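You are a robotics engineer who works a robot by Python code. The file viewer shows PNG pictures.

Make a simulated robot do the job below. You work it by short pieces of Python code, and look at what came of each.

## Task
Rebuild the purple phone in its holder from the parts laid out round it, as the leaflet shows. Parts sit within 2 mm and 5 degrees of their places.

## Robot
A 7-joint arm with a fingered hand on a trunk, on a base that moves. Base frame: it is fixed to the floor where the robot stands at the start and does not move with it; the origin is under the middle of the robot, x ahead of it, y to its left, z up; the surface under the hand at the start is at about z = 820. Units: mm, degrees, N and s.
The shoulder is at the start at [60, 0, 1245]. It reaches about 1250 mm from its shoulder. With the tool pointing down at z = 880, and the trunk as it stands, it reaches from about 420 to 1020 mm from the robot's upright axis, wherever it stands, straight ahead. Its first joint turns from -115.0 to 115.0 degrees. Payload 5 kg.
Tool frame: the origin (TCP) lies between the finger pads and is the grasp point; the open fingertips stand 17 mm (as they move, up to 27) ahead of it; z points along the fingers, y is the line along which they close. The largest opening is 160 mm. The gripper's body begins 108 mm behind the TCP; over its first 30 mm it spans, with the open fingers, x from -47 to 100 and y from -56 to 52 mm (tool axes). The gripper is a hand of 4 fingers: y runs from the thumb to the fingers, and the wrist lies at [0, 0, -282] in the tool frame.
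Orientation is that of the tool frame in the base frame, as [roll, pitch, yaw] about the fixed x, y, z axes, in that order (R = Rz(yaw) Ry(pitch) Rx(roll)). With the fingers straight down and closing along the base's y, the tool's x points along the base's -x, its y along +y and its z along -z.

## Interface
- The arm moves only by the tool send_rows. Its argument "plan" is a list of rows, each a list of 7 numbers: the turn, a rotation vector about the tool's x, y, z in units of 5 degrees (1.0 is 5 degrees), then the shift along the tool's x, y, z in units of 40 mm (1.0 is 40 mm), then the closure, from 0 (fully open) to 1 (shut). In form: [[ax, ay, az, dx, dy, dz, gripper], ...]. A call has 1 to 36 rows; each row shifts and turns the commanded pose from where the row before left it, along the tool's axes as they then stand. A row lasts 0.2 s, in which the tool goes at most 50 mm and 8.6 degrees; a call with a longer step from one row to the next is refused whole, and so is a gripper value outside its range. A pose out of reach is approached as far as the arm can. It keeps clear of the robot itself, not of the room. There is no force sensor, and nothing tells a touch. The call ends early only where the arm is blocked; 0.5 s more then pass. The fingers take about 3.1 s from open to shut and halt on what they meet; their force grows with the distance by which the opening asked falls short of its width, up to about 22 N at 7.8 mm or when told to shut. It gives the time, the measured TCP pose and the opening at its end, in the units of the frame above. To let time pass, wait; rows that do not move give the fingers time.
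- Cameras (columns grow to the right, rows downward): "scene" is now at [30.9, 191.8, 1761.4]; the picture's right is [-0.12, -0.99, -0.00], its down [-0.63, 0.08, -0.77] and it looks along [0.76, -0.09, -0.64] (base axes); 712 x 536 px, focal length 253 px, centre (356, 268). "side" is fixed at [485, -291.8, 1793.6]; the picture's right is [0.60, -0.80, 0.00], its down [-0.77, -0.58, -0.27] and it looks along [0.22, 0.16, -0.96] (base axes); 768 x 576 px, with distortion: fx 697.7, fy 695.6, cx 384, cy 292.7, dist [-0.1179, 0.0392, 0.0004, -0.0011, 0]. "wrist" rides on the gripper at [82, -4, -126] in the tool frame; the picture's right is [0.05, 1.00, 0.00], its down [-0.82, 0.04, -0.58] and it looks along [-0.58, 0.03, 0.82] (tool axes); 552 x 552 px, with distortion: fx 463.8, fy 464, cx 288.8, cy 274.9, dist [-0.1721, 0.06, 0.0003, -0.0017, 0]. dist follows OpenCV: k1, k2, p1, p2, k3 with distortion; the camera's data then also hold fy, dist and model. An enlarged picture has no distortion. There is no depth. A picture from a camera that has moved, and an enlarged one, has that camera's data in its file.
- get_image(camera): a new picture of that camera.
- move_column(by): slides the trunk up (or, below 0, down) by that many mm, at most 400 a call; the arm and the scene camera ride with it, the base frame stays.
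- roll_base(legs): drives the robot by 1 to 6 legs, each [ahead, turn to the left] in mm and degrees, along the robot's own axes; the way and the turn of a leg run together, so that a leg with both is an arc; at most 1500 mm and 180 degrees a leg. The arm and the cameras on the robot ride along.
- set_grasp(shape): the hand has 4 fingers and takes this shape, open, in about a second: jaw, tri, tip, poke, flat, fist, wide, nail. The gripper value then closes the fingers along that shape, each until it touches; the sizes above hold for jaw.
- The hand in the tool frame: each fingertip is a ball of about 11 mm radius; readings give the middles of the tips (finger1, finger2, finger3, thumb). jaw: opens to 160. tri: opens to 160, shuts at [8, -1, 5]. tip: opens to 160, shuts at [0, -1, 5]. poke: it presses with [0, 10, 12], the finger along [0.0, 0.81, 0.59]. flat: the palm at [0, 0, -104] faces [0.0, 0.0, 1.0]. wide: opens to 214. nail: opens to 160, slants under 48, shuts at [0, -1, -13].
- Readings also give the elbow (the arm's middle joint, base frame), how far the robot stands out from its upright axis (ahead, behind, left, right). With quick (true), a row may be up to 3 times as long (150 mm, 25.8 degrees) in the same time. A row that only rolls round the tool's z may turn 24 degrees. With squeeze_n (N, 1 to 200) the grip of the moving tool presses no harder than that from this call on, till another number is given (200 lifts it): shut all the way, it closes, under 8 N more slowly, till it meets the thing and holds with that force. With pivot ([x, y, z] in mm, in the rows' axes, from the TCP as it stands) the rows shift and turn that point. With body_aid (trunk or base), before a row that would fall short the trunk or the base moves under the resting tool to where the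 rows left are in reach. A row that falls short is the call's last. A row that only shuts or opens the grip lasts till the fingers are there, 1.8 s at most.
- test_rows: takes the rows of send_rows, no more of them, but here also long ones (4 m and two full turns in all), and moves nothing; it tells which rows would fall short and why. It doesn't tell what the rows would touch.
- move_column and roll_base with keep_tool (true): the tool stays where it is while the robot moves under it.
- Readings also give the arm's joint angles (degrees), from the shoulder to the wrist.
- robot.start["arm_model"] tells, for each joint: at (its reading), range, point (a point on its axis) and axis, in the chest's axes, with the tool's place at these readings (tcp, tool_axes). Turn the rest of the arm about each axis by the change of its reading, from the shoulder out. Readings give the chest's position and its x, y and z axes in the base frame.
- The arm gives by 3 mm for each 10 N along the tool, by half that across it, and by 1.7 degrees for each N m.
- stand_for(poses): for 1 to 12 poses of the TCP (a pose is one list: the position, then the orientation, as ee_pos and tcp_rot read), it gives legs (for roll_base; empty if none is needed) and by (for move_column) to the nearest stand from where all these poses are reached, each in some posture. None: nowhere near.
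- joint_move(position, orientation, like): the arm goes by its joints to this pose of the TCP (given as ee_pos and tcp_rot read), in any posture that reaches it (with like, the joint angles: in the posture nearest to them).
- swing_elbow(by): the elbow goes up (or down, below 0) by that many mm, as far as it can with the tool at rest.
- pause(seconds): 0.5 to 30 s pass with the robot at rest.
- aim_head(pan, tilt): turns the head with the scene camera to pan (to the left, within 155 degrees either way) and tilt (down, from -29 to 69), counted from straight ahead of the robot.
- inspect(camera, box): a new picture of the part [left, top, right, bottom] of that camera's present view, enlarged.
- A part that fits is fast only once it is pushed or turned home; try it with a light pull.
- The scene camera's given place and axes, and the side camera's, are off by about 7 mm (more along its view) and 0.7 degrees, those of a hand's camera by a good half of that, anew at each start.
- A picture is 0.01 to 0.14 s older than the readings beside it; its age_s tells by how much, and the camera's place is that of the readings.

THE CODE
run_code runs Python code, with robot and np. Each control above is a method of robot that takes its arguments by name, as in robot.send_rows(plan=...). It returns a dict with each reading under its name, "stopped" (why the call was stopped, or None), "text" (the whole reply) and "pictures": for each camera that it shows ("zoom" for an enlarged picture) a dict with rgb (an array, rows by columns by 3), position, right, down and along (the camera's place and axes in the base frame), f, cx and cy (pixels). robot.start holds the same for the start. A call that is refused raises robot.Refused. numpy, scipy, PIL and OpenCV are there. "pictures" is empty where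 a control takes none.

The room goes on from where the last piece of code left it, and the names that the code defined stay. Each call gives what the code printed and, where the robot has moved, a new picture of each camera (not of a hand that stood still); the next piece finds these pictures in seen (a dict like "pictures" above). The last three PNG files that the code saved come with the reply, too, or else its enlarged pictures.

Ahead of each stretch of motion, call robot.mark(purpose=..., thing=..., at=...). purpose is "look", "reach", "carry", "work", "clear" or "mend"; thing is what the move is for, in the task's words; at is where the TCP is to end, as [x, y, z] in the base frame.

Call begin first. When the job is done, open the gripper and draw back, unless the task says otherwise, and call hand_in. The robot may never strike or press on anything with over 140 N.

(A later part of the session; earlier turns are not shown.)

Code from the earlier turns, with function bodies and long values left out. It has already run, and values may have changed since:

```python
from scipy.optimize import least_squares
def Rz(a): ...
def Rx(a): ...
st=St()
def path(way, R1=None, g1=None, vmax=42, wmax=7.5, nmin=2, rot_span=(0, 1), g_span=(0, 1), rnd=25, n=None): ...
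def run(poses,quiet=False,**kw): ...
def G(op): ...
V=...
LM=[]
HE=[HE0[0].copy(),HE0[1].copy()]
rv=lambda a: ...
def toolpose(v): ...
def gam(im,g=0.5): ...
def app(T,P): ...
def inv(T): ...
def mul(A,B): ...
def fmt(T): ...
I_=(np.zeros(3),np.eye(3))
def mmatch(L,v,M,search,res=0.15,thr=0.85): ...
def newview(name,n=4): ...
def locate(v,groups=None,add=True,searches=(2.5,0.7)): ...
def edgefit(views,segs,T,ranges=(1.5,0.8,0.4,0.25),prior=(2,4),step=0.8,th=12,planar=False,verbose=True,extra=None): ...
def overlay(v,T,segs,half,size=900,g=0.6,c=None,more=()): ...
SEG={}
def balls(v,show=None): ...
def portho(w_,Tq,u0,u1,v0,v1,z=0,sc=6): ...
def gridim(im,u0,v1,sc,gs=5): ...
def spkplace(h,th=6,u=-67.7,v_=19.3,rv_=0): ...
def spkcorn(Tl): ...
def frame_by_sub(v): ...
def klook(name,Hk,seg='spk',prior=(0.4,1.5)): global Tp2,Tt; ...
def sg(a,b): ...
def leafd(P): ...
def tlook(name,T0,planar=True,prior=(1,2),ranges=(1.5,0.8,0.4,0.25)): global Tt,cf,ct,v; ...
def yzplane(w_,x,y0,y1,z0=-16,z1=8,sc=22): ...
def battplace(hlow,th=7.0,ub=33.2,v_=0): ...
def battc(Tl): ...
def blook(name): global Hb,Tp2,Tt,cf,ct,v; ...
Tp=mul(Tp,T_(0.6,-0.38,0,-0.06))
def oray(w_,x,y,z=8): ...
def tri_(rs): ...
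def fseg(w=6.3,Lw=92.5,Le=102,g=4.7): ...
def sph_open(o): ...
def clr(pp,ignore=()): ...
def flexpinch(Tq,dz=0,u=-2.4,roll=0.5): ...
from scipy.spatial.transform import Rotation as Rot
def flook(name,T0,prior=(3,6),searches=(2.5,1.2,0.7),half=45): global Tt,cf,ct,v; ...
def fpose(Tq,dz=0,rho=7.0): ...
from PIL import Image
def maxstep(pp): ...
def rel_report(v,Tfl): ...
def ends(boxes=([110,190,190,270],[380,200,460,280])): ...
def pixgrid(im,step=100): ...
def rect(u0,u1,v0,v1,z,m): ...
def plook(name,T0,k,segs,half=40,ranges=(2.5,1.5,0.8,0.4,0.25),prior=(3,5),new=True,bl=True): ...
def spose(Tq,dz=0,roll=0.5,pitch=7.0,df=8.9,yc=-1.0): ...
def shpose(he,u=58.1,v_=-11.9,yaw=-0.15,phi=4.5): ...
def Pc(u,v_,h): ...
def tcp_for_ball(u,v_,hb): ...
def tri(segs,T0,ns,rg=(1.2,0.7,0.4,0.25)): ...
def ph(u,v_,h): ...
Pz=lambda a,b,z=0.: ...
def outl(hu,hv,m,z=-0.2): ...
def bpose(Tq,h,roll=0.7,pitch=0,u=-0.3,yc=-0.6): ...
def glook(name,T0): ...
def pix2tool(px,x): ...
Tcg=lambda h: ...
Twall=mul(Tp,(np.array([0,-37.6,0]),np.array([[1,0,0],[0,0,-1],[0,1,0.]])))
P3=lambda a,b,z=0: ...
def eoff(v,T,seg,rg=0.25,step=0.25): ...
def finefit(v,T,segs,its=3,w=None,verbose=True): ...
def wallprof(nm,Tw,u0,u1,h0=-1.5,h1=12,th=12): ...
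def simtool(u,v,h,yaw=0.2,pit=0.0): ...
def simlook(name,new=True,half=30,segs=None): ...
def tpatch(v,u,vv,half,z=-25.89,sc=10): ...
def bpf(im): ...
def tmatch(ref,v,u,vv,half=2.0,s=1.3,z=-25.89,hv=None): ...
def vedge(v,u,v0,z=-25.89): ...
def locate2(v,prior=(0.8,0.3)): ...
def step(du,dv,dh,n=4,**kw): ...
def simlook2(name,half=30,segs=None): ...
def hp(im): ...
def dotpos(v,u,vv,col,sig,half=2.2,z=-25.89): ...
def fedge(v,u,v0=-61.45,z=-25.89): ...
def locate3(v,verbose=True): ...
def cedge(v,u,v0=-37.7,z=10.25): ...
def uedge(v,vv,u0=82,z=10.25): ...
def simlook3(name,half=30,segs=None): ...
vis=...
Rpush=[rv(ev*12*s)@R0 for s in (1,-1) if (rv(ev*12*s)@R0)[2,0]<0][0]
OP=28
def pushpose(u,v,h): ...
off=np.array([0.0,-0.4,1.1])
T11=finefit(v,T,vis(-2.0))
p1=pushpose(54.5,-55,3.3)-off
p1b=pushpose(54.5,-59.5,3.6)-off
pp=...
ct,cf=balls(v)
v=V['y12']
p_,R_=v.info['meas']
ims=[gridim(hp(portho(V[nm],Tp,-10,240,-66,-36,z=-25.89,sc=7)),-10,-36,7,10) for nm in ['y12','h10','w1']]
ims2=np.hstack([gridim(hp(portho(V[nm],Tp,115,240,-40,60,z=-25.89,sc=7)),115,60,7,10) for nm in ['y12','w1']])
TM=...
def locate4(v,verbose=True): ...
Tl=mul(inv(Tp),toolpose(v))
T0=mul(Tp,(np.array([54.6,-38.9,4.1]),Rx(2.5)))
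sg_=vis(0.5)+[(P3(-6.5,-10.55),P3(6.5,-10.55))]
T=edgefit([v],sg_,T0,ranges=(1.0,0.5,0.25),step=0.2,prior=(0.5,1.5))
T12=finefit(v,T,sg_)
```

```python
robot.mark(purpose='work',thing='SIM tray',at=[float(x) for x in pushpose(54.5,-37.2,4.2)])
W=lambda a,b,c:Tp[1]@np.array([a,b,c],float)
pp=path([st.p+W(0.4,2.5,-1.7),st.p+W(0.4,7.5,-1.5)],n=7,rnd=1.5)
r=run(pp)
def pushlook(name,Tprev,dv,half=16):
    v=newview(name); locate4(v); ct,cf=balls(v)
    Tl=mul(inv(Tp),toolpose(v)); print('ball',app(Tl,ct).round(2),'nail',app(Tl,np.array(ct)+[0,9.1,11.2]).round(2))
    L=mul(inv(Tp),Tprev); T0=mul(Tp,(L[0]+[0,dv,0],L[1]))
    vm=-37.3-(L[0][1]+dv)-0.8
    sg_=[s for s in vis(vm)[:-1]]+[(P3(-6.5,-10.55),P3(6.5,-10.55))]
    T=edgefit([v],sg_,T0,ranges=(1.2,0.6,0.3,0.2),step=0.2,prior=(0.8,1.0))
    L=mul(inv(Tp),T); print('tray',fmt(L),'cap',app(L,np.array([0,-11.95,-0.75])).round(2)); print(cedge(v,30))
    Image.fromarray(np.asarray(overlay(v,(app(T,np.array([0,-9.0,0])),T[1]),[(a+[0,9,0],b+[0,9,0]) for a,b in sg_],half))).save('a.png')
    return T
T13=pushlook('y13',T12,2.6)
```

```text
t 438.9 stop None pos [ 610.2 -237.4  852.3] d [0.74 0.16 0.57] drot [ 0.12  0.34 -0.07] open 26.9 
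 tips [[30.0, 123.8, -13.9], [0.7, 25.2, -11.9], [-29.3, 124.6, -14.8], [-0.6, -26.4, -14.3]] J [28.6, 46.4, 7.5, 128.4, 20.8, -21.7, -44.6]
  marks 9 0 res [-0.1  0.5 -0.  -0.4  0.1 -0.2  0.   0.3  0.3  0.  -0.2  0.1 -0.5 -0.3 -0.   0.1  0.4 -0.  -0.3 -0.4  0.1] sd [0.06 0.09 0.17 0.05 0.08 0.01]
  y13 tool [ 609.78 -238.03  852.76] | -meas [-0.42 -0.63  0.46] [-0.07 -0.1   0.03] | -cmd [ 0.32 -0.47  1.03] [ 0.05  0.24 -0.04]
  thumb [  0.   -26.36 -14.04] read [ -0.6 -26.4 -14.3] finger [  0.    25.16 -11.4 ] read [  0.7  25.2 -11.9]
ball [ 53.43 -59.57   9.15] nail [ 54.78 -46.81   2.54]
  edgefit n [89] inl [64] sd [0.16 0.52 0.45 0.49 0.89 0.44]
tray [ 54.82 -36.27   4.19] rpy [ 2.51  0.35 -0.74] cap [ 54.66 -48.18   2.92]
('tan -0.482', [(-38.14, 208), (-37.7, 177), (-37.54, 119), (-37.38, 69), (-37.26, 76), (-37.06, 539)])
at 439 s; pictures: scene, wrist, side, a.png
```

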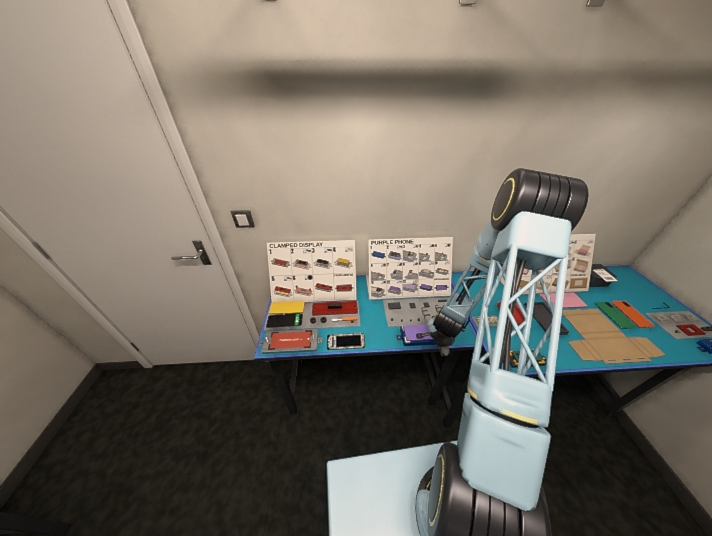

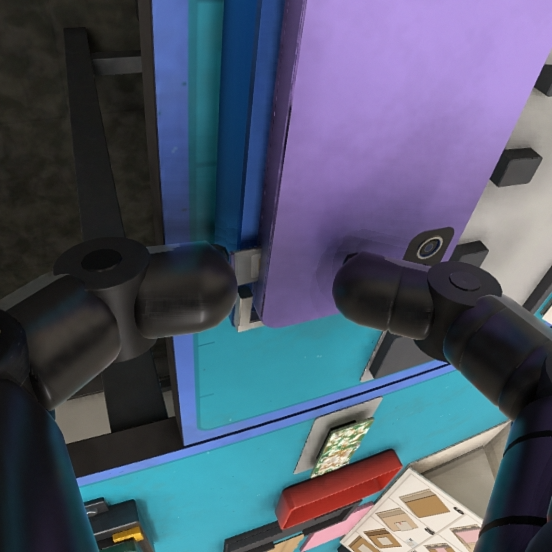

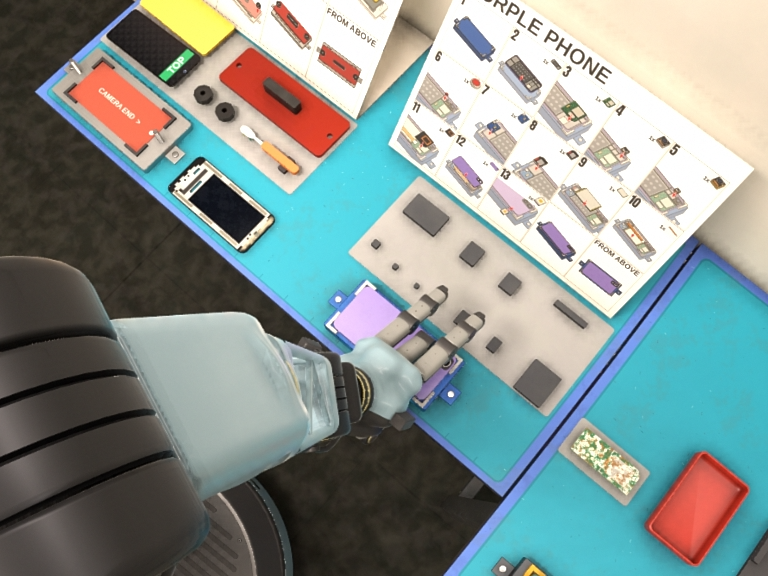

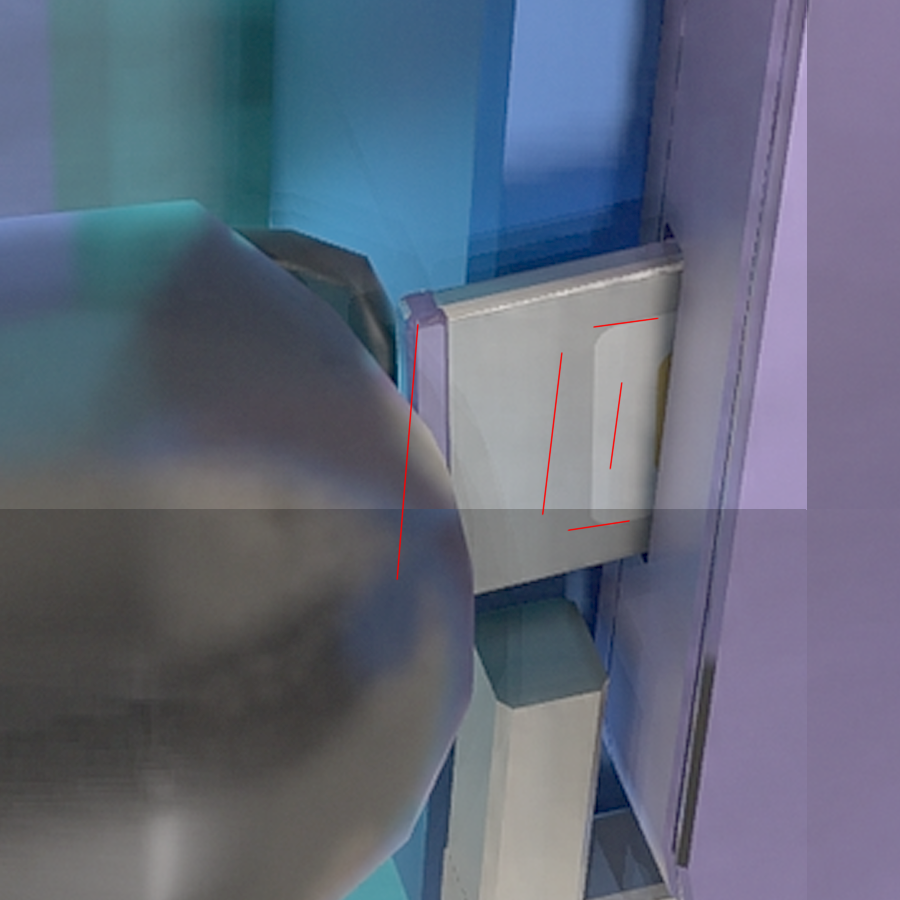

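```python
v=V['y13']
T0=mul(Tp,(np.array([54.5,-34.6,4.15]),Rz(1.5)@Rx(2)))
sg_=[s for s in vis(-3.3)[:-1]]+[(P3(-6.8,-10.55),P3(-0.5,-10.55)),(P3(7.25,-9),P3(7.25,-3.5))]
sg_=sg_+[(P3(-5.22,-4.3),P3(-5.22,-3.0)),(P3(5.22,-4.3),P3(5.22,-3.0))]
T13=edgefit([v],sg_,T0,ranges=(0.8,0.5,0.3,0.2),step=0.2,prior=(0.3,1.5))
L=mul(inv(Tp),T13); print('tray',fmt(L),'cap',app(L,np.array([0,-11.95,-0.75])).round(2))
a=np.asarray(overlay(v,(app(T13,np.array([0,-9.0,0])),T13[1]),[(a+[0,9,0],b+[0,9,0]) for a,b in sg_],12))
b=np.asarray(overlay(v,(app(T13,np.array([-4,-12.0,0])),T13[1]),[(P3(9,9),P3(9.1,9))],5))
Image.fromarray(np.hstack([a,gam(b,0.8)])).save('a.png')
```

```text
edgefit n [99] inl [99] sd [0.07 0.22 0.19 0.34 0.65 0.3 ]
tray [ 54.55 -34.76   4.09] rpy [0.22 0.   3.57] cap [ 55.3  -46.69   3.29]
at 439 s; pictures: a.png
```

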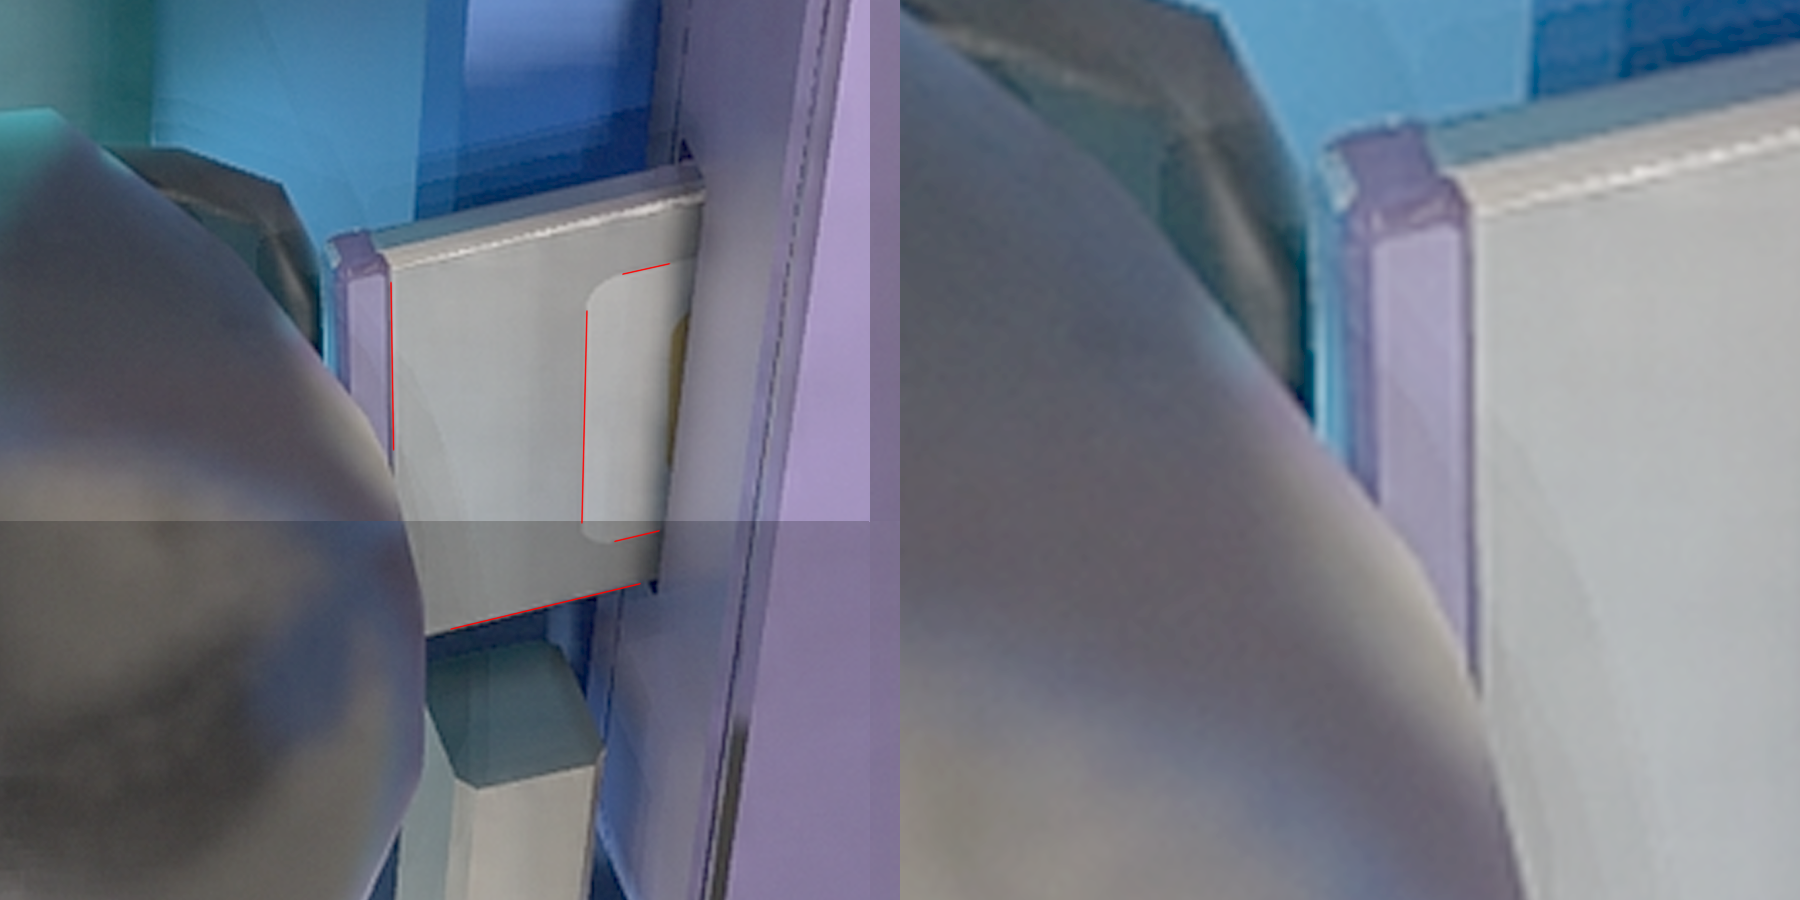

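```python
pp=path([st.p+W(-0.3,2.0,1.0),st.p+W(-0.4,6.8,1.1)],n=7,rnd=1.0)
r=run(pp)
def pushlook2(name):
    v=newview(name); locate4(v); ct,cf=balls(v)
    Tl=mul(inv(Tp),toolpose(v)); nl=app(Tl,np.array(ct)+[0,9.1,11.2]); print('ball',app(Tl,ct).round(2),'nail',nl.round(2)); print(cedge(v,30))
    Tq=(app(Tp,np.array([54.3,-39,3.6])),Tp[1])
    a=np.asarray(overlay(v,Tq,[(P3(29,29),P3(29.1,29))],14)); b=np.asarray(overlay(v,(app(Tp,np.array([49,-38.5,3.6])),Tp[1]),[(P3(29,29),P3(29.1,29))],5))
    Image.fromarray(np.hstack([a,gam(b,0.8)])).save('a.png')
pushlook2('y14')
```

```text
t 440.5 stop None pos [ 615.5 -238.2  853.4] d [-0.77 -0.58  0.57] drot [ 0.12  0.34 -0.07] open 27.1 
 tips [[30.0, 123.8, -13.9], [0.7, 25.2, -11.9], [-29.3, 124.6, -14.8], [-0.6, -26.4, -14.3]] J [27.8, 46.4, 7.1, 127.7, 21.4, -21.0, -44.7]
  marks 9 2 res [-0.4  0.2  0.2  0.2 -0.  -0.6 -0.2  0.  -0.  -0.2  0.3  0.1  0.2 -0.1  0.2  0.4 -0.5 -0.  -0.3  3.   1.1 -2.3 -0.1 -0.6  0.2] sd [0.04 0.06 0.09 0.03 0.05 0.01]
  y14 tool [ 616.04 -237.25  854.02] | -meas [0.54 0.95 0.62] [-0.02 -0.15  0.05] | -cmd [-0.24  0.37  1.2 ] [ 0.1   0.19 -0.02]
  thumb [  0.   -23.87 -15.69] read [ -0.6 -26.4 -14.3] finger [  0.    25.16 -11.39] read [  0.7  25.2 -11.9]
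ball [ 51.71 -51.75  12.82] nail [ 53.05 -38.98   6.23]
('tan -0.406', [(-38.06, 161), (-37.7, 120), (-37.54, 63), (-37.26, 70), (-37.06, 504)])
at 441 s; pictures: scene, wrist, side, a.png
```

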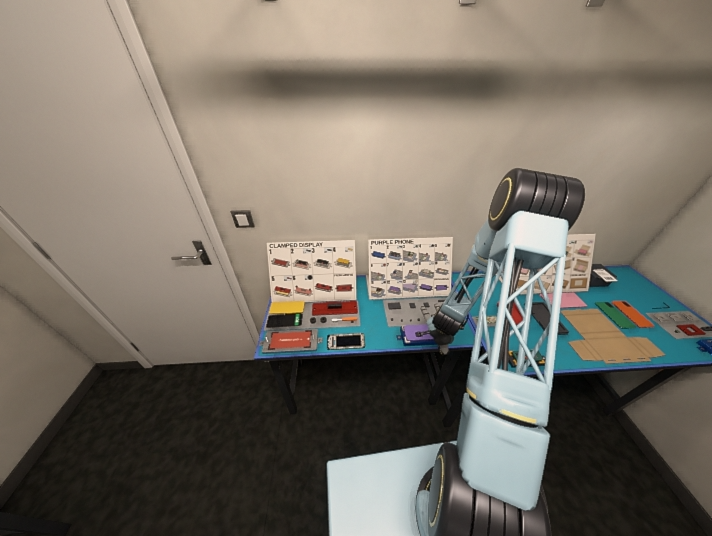

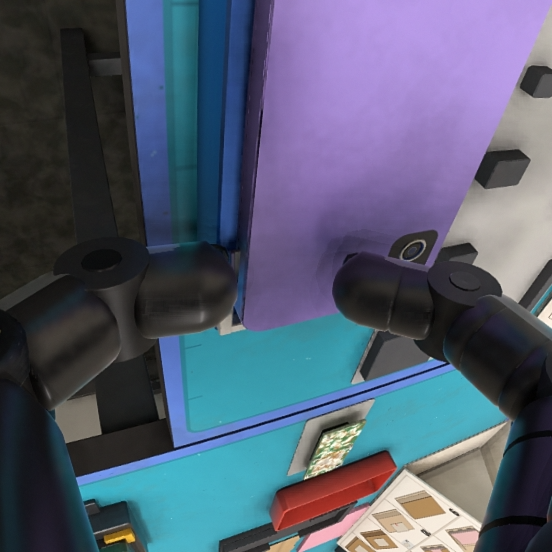

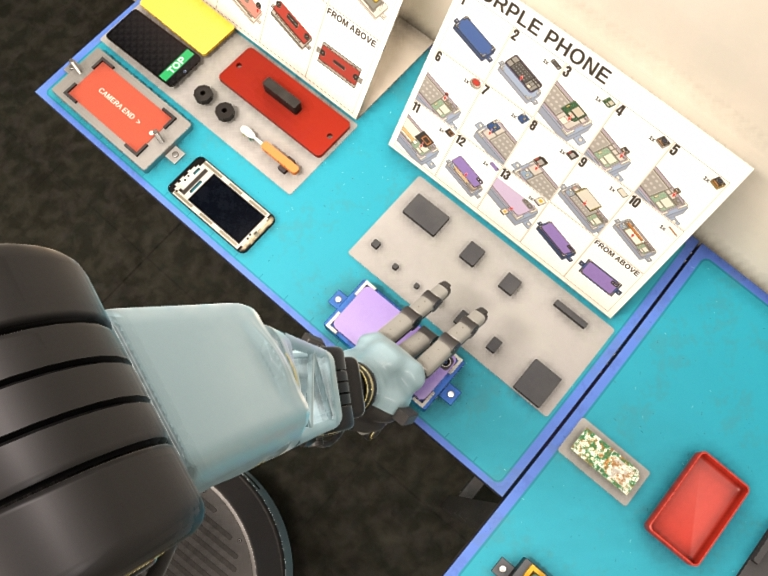

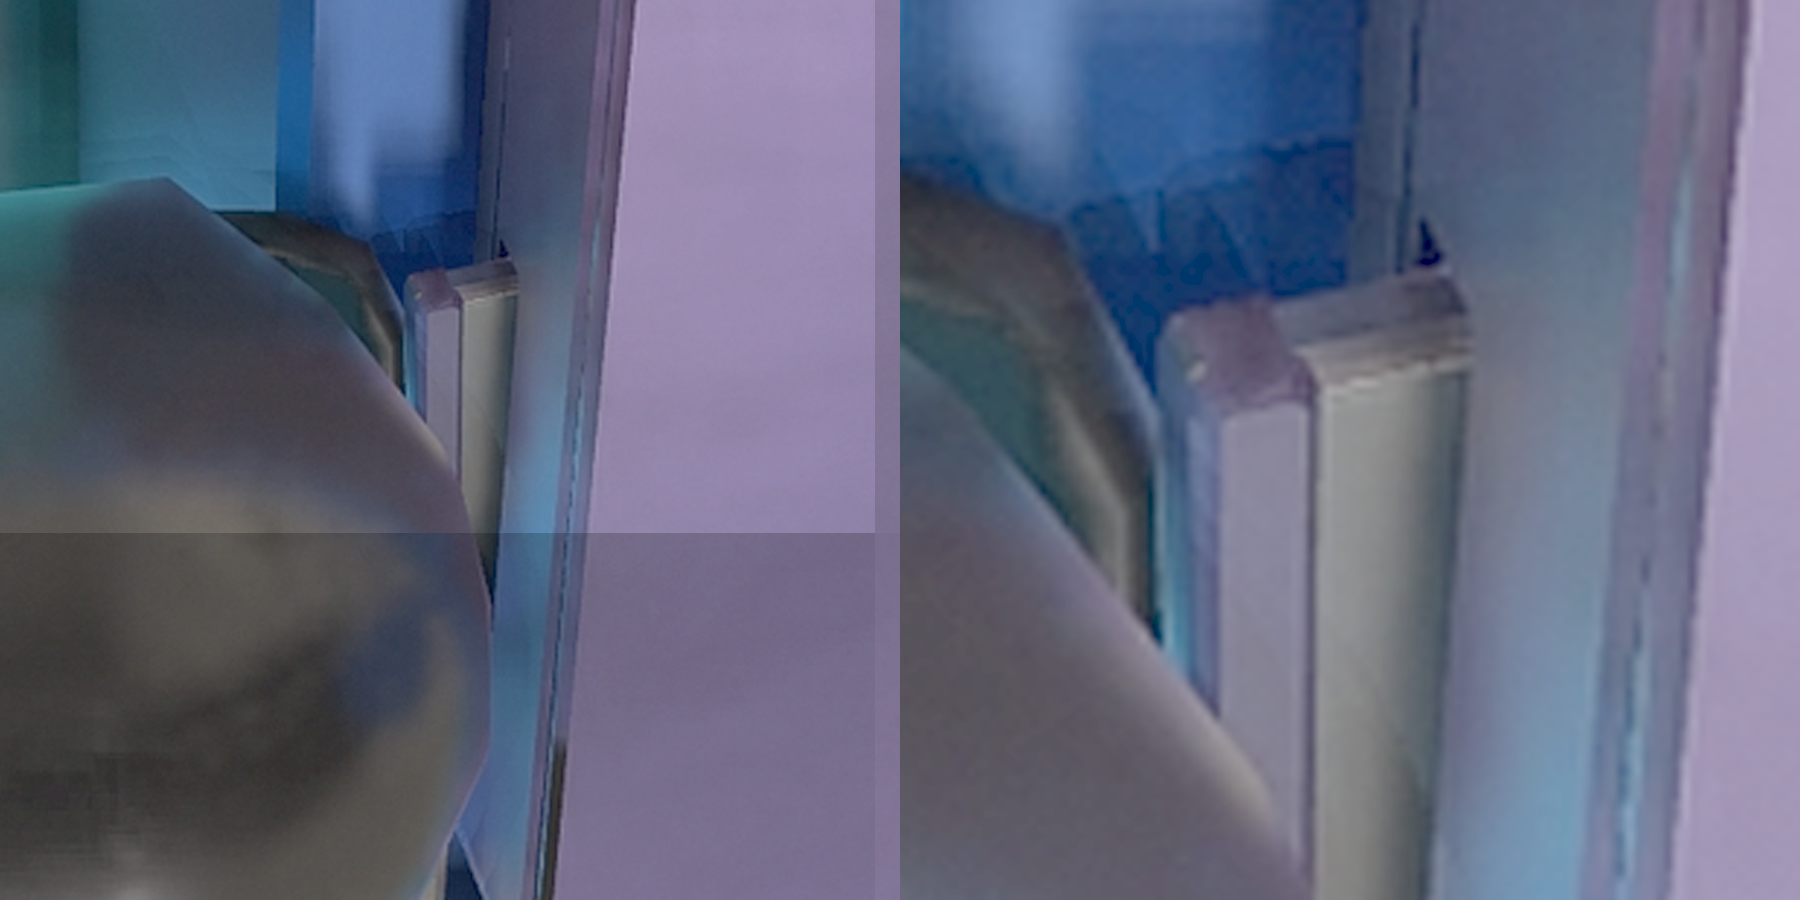

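```python
def pushlook2(name):
    v=newview(name); locate4(v); tp=np.array(v.info['tips'])[3]
    Tl=mul(inv(Tp),toolpose(v)); nl=app(Tl,tp+[0,9.1,11.4]); print('ball',app(Tl,tp).round(2),'nail',nl.round(2)); print(cedge(v,30))
    Tq=(app(Tp,np.array([54.3,-39,3.6])),Tp[1])
    a=np.asarray(overlay(v,Tq,[(P3(29,29),P3(29.1,29))],14)); b=np.asarray(overlay(v,(app(Tp,np.array([49,-38.5,3.6])),Tp[1]),[(P3(29,29),P3(29.1,29))],5))
    Image.fromarray(np.hstack([a,gam(b,0.8)])).save('a.png')
r=step(0.3,5.0,0.15,n=6)
pushlook2('y15')
```

```text
t 441.8 stop None pos [ 619.1 -237.5  854. ] d [-2.14  0.76  1.02] drot [0.12 0.34 0.03] open 28.7 
 tips [[30.0, 123.8, -13.9], [0.7, 25.2, -11.9], [-29.3, 124.6, -14.8], [0.0, -26.2, -13.7]] J [27.3, 46.3, 6.6, 127.1, 21.8, -20.2, -44.8]
  marks 9 1 res [-0.2  0.6 -0.3 -0.3  0.3 -0.7  0.1  0.  -0.2 -0.2  0.3 -0.  -0.5  0.4  0.7  0.5 -0.4 -0.6  0.5  0.6  0.1 -0.2 -0.4] sd [0.04 0.06 0.11 0.03 0.05 0.01]
  y15 tool [ 619.58 -237.64  855.21] | -meas [ 0.48 -0.14  1.21] [ 0.02 -0.06 -0.1 ] | -cmd [-1.66  0.63  2.24] [ 0.15  0.29 -0.06]
ball [ 52.41 -49.54  11.38] nail [ 53.79 -36.71   4.58]
('tan -0.357', [(-37.98, 138), (-37.66, 93), (-37.26, 63), (-37.06, 478)])
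at 442 s; pictures: scene, wrist, side, a.png
```

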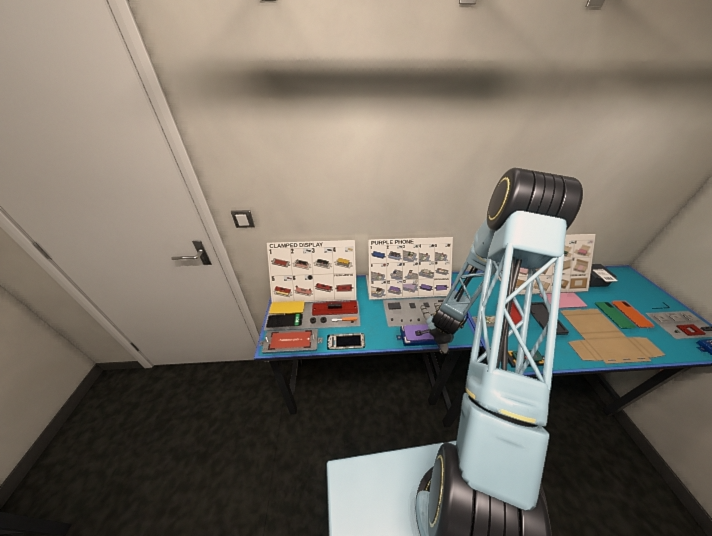

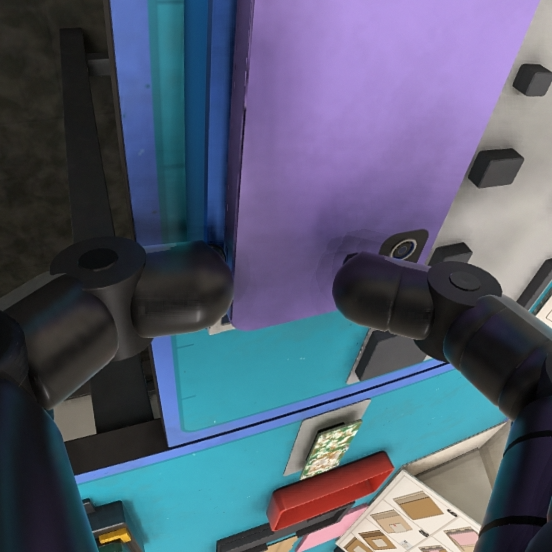

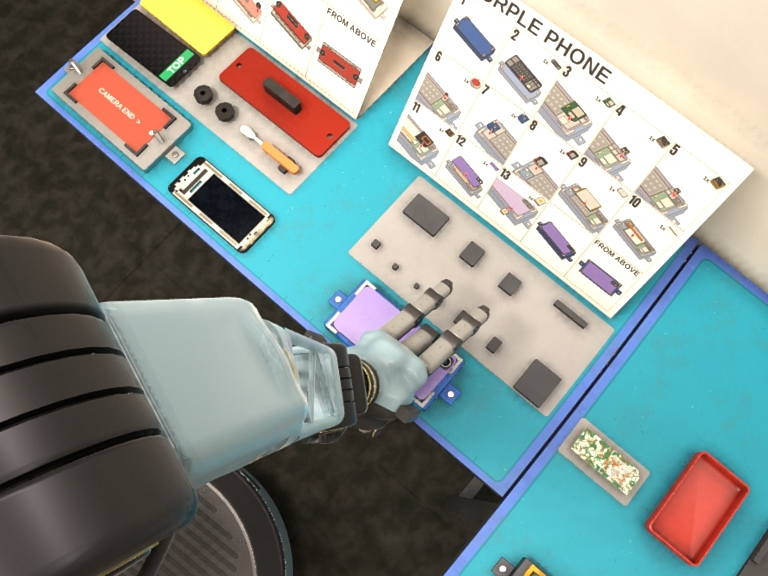

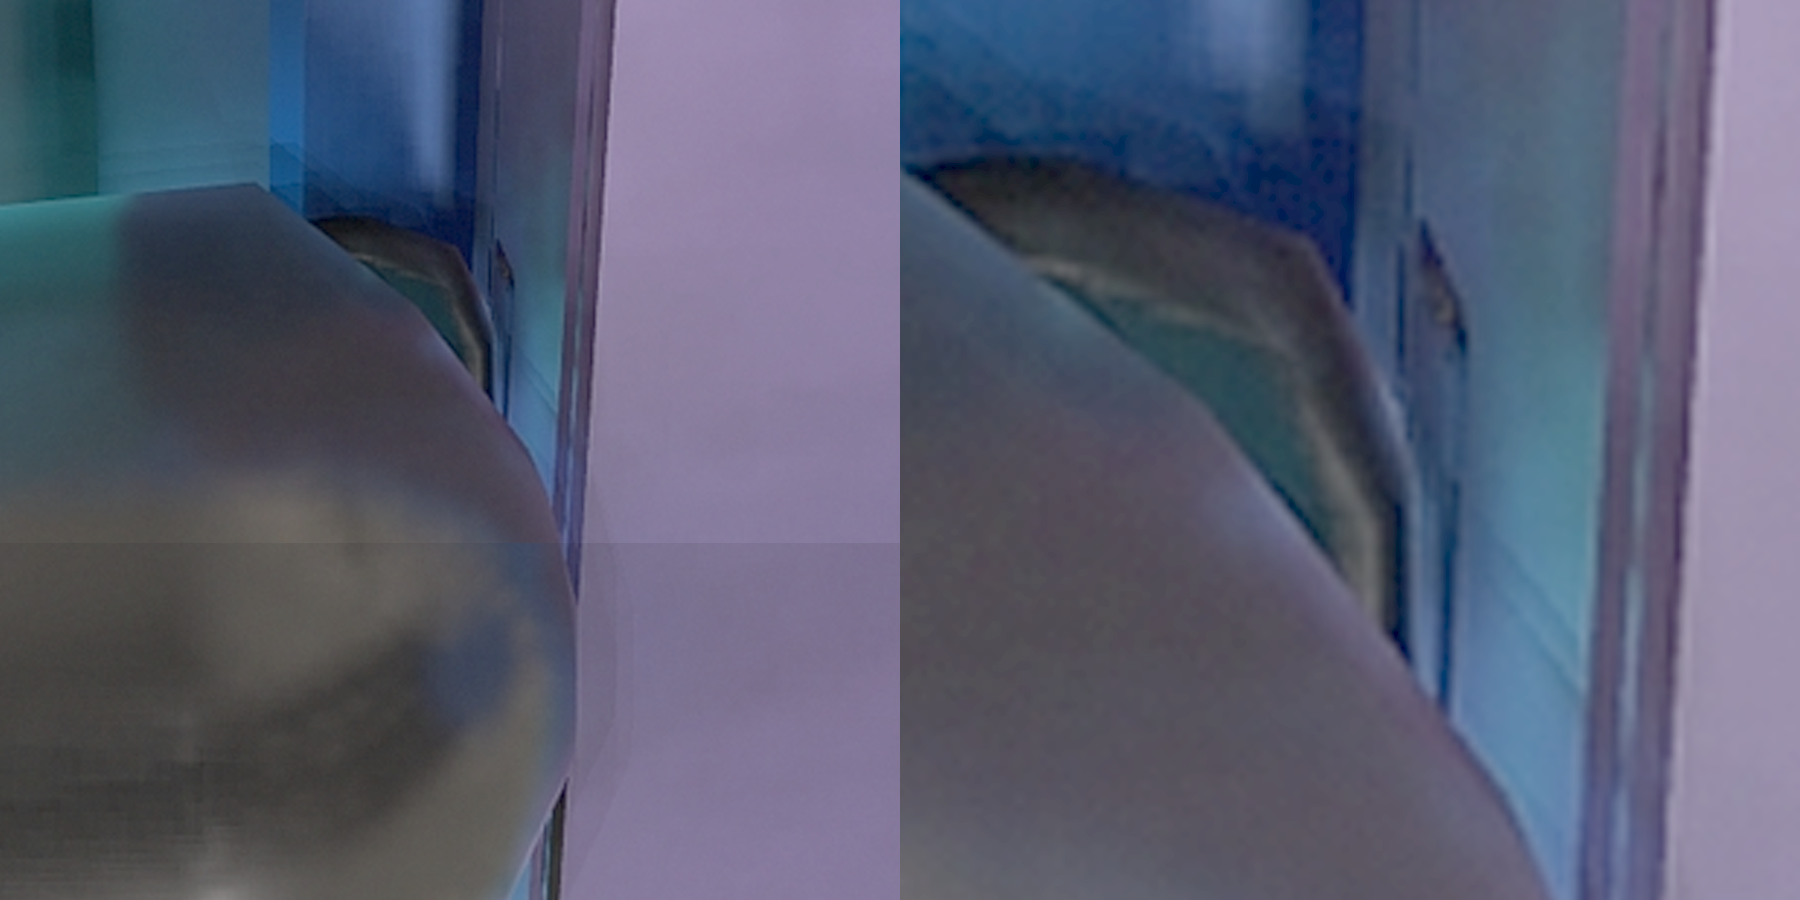

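```python
r=step(0.0,1.6,-0.2,n=3)
pushlook2('y16')
Image.open('a.png').save('b.png')
```

```text
t 442.5 stop None pos [ 619.5 -237.5  854.3] d [-3.34  0.87  1.52] drot [0.13 0.44 0.01] open 28.7 
 tips [[30.0, 123.8, -13.9], [0.7, 25.2, -11.9], [-29.3, 124.6, -14.8], [0.0, -26.2, -13.7]] J [27.2, 46.3, 6.6, 127.0, 21.9, -20.0, -44.9]
  marks 9 2 res [-0.4  0.2  0.2 -1.  -0.3 -0.1  0.   0.2  0.4 -0.1 -0.   0.2  0.4  0.   0.3  0.7 -0.4 -1.1  0.7  0.5 -3.2  4.2  0.  -0.5 -0.4] sd [0.04 0.07 0.11 0.03 0.05 0.01]
  y16 tool [ 620.02 -237.69  855.41] | -meas [ 0.52 -0.19  1.11] [ 0.   -0.11 -0.1 ] | -cmd [-2.82  0.69  2.63] [ 0.13  0.33 -0.09]
ball [ 52.41 -49.11  11.59] nail [ 53.8  -36.28   4.78]
('tan -0.350', [(-37.94, 145), (-37.62, 118), (-37.22, 64), (-37.02, 474)])
at 443 s; pictures: scene, wrist, side, a.png, b.png
```

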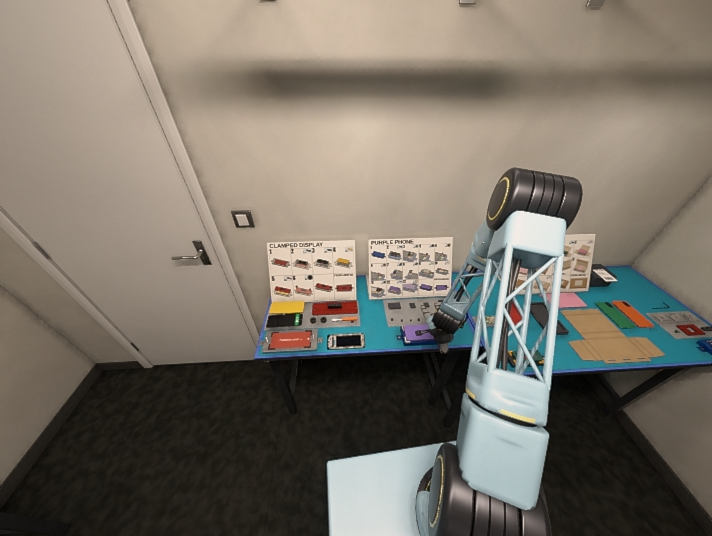

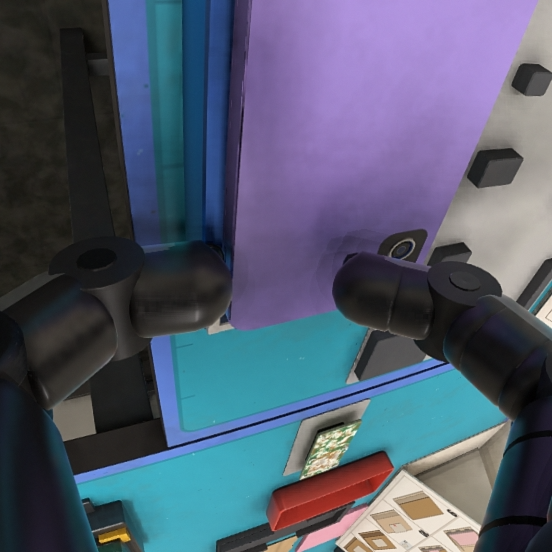

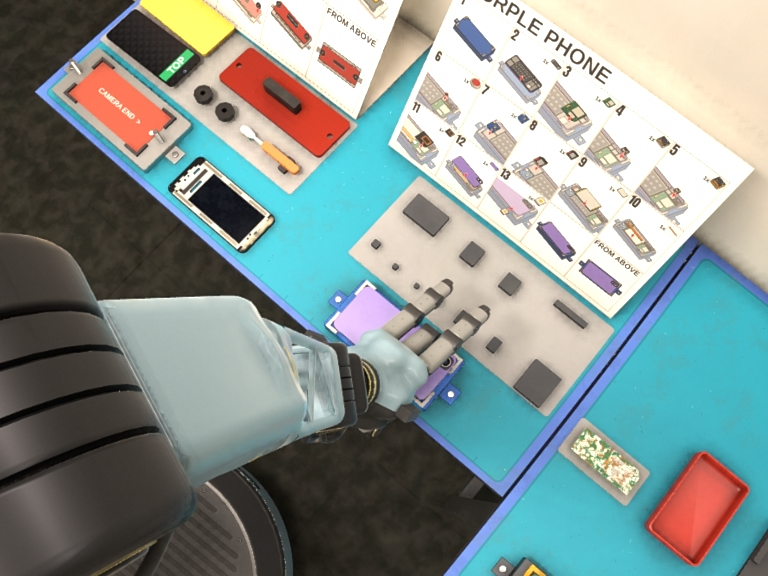

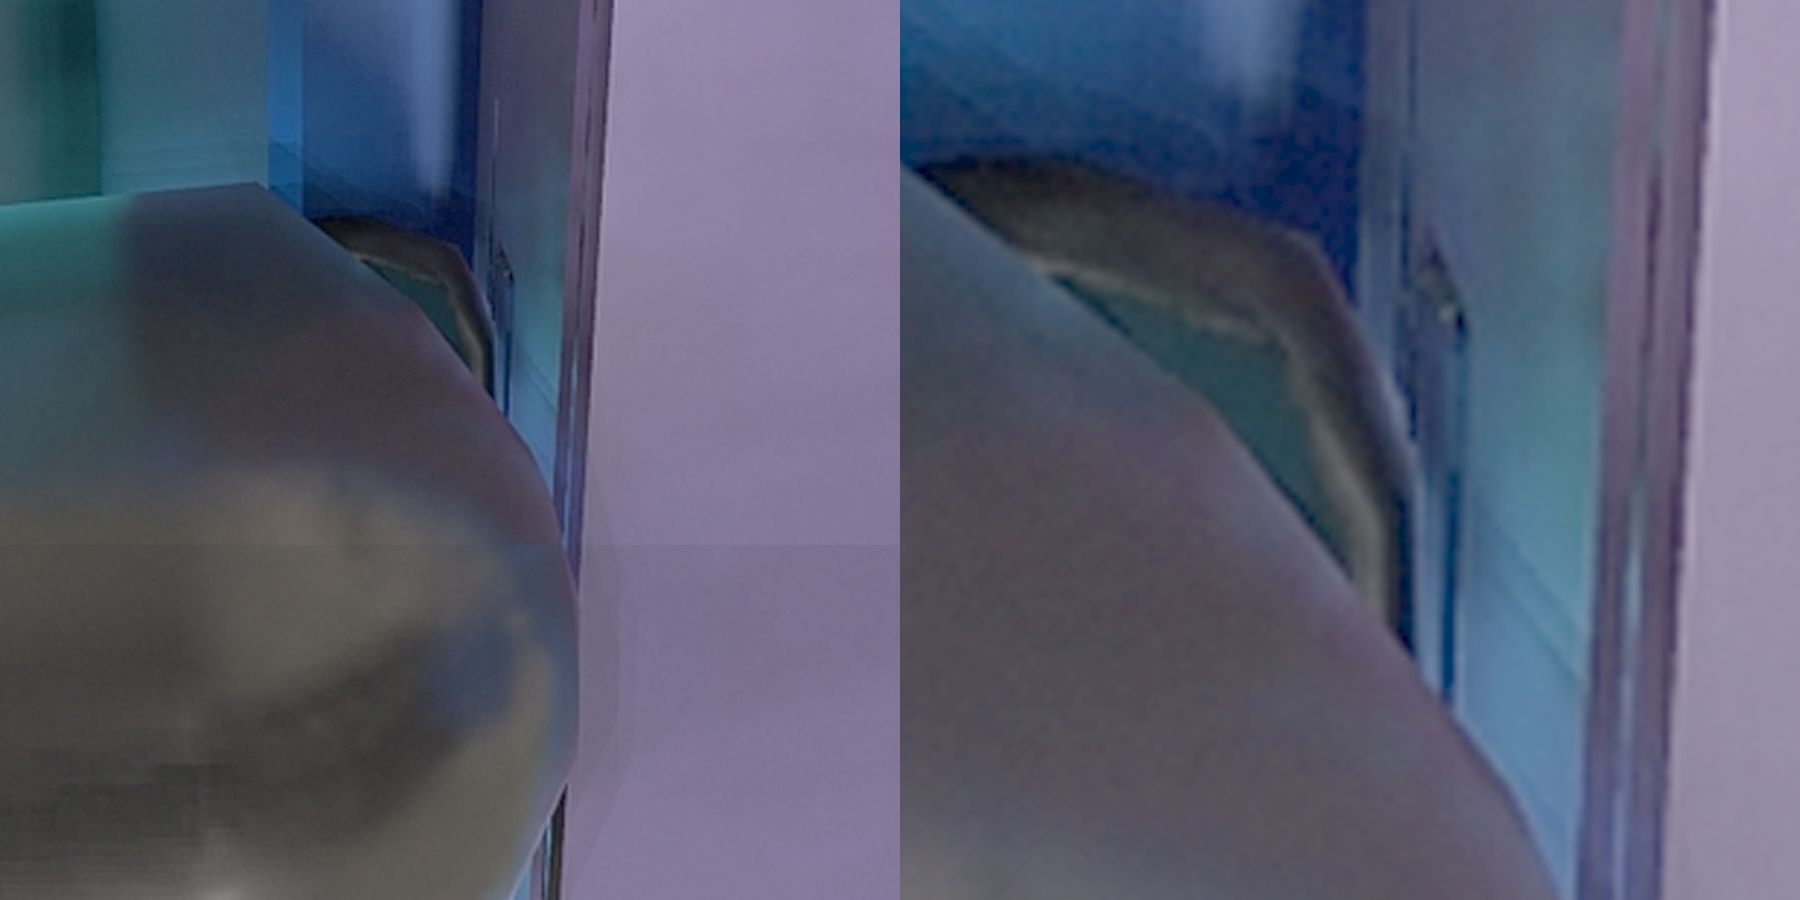

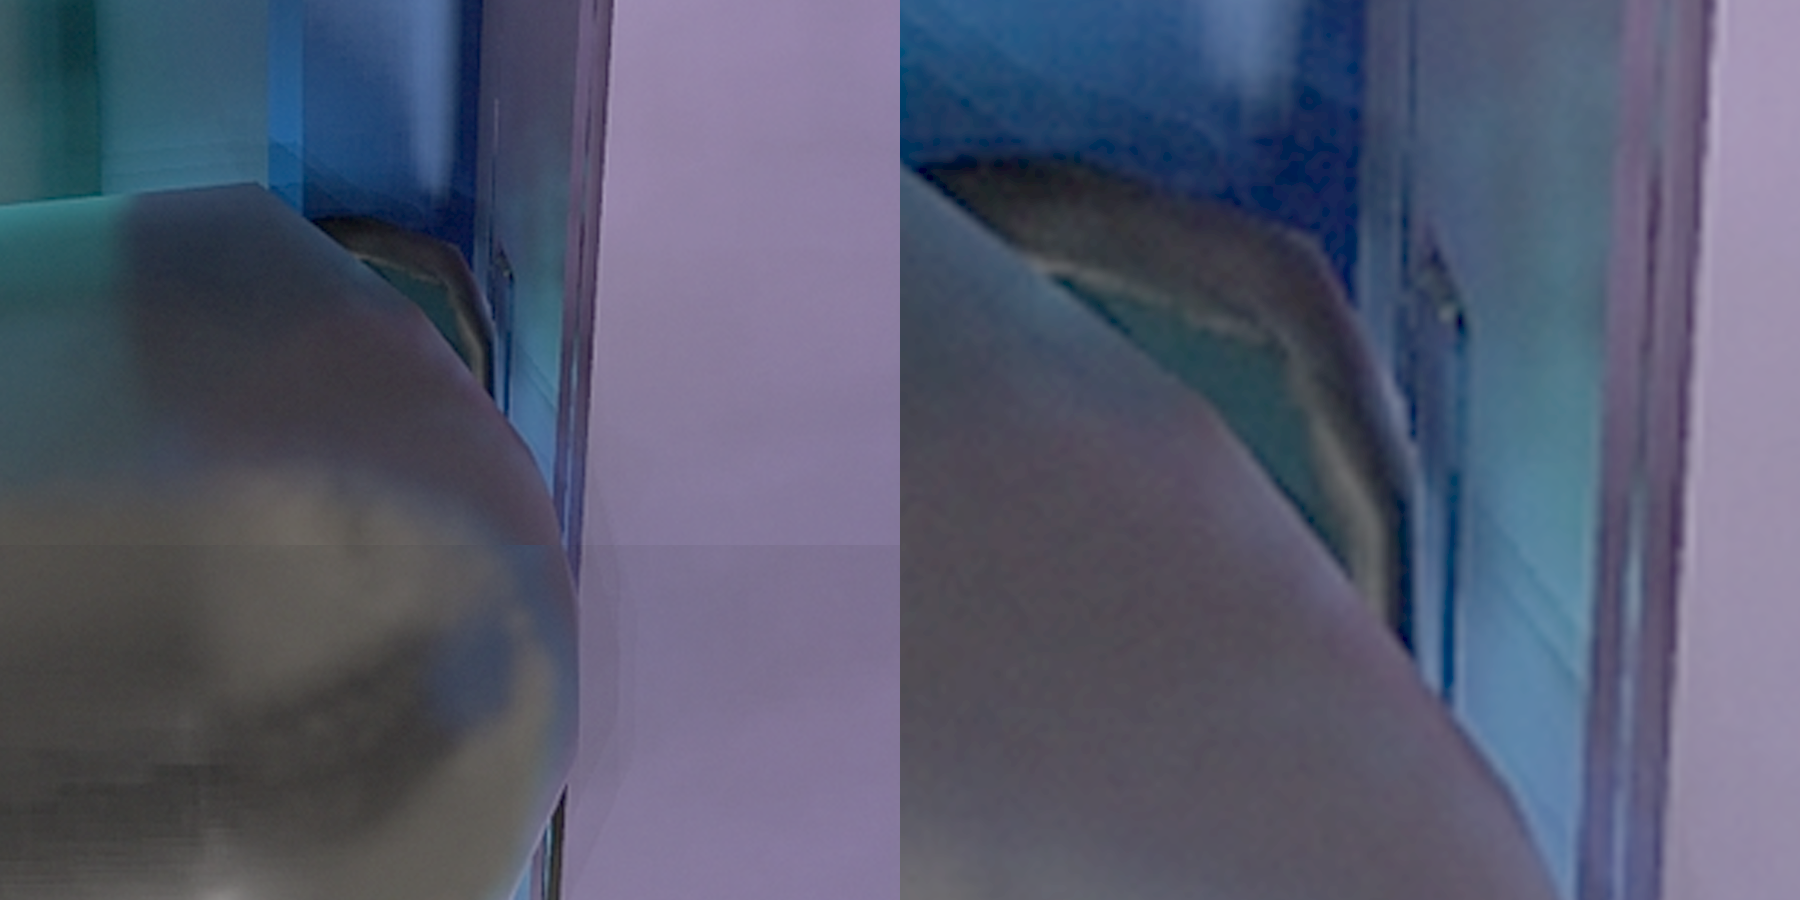

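```python
e1=st.p+W(0,-26,14)
robot.mark(purpose='clear',thing='SIM tray',at=[float(x) for x in e1+[-30,0,110]])
pp=path([st.p+W(0,-11,1),e1],g1=G(44),n=7,rnd=6,g_span=(0.4,1))
r=run(pp)
v=newview('y17'); locate4(v)
print(cedge(v,30),cedge(v,0),cedge(v,60))
Tw2=mul(Tp,(np.array([0,-37.3,0]),Twall[1].T@Twall[1]@(Tp[1].T@Twall[1])))
im=gridim(gam(portho(v,Tw2,40,72,-1,12,z=0,sc=50),0.7),40,12,50,1)
im2=gridim(gam(portho(v,Tw2,-20,86.66,-2,14,z=0,sc=15),0.7),-20,14,15,5)
Image.fromarray(np.vstack([im[:,:1599],im2[:,:1599]])).save('a.png')
b=np.asarray(overlay(v,(app(Tp,np.array([54,-37.5,3.6])),Tp[1]),[(P3(29,29),P3(29.1,29))],10)); Image.fromarray(gam(b,0.8)).save('b.png')
```

```text
t 444.3 stop None pos [ 596.6 -237.1  868.5] d [-0.3  -0.5   1.72] drot [ 0.12  0.24 -0.05] open 40.6 
 tips [[30.0, 123.8, -13.9], [0.0, 32.6, -11.1], [-29.3, 124.6, -14.8], [-0.1, -33.3, -13.8]] J [29.1, 44.1, 7.5, 130.6, 20.1, -21.6, -44.1]
  marks 9 2 res [-0.2 -0.1 -0.1 -0.4  0.5  0.2 -0.4  0.6  0.1  0.4  0.1 -0.2 -0.  -0.3 -0.3 -0.4  0.3  0.1 -1.4  3.9  0.7 -2.9 -0.3  0.2  0.1] sd [0.05 0.06 0.11 0.03 0.05 0.01]
  y17 tool [ 597.13 -236.63  867.98] | -meas [ 0.53  0.47 -0.52] [-0.09  0.04  0.02] | -cmd [ 0.24 -0.02  1.21] [ 0.03  0.29 -0.03]
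('tan -0.534', [(-38.1, 151), (-37.66, 151), (-37.46, 101), (-37.26, 51), (-37.14, 62), (-36.9, 338)]) ('tan -0.534', [(-38.14, 213), (-37.74, 208), (-37.58, 217), (-37.06, 626)]) ('tan -0.534', [(-37.62, 201), (-37.42, 166), (-36.78, 203)])
at 444 s; pictures: scene, wrist, side, a.png, b.png
```

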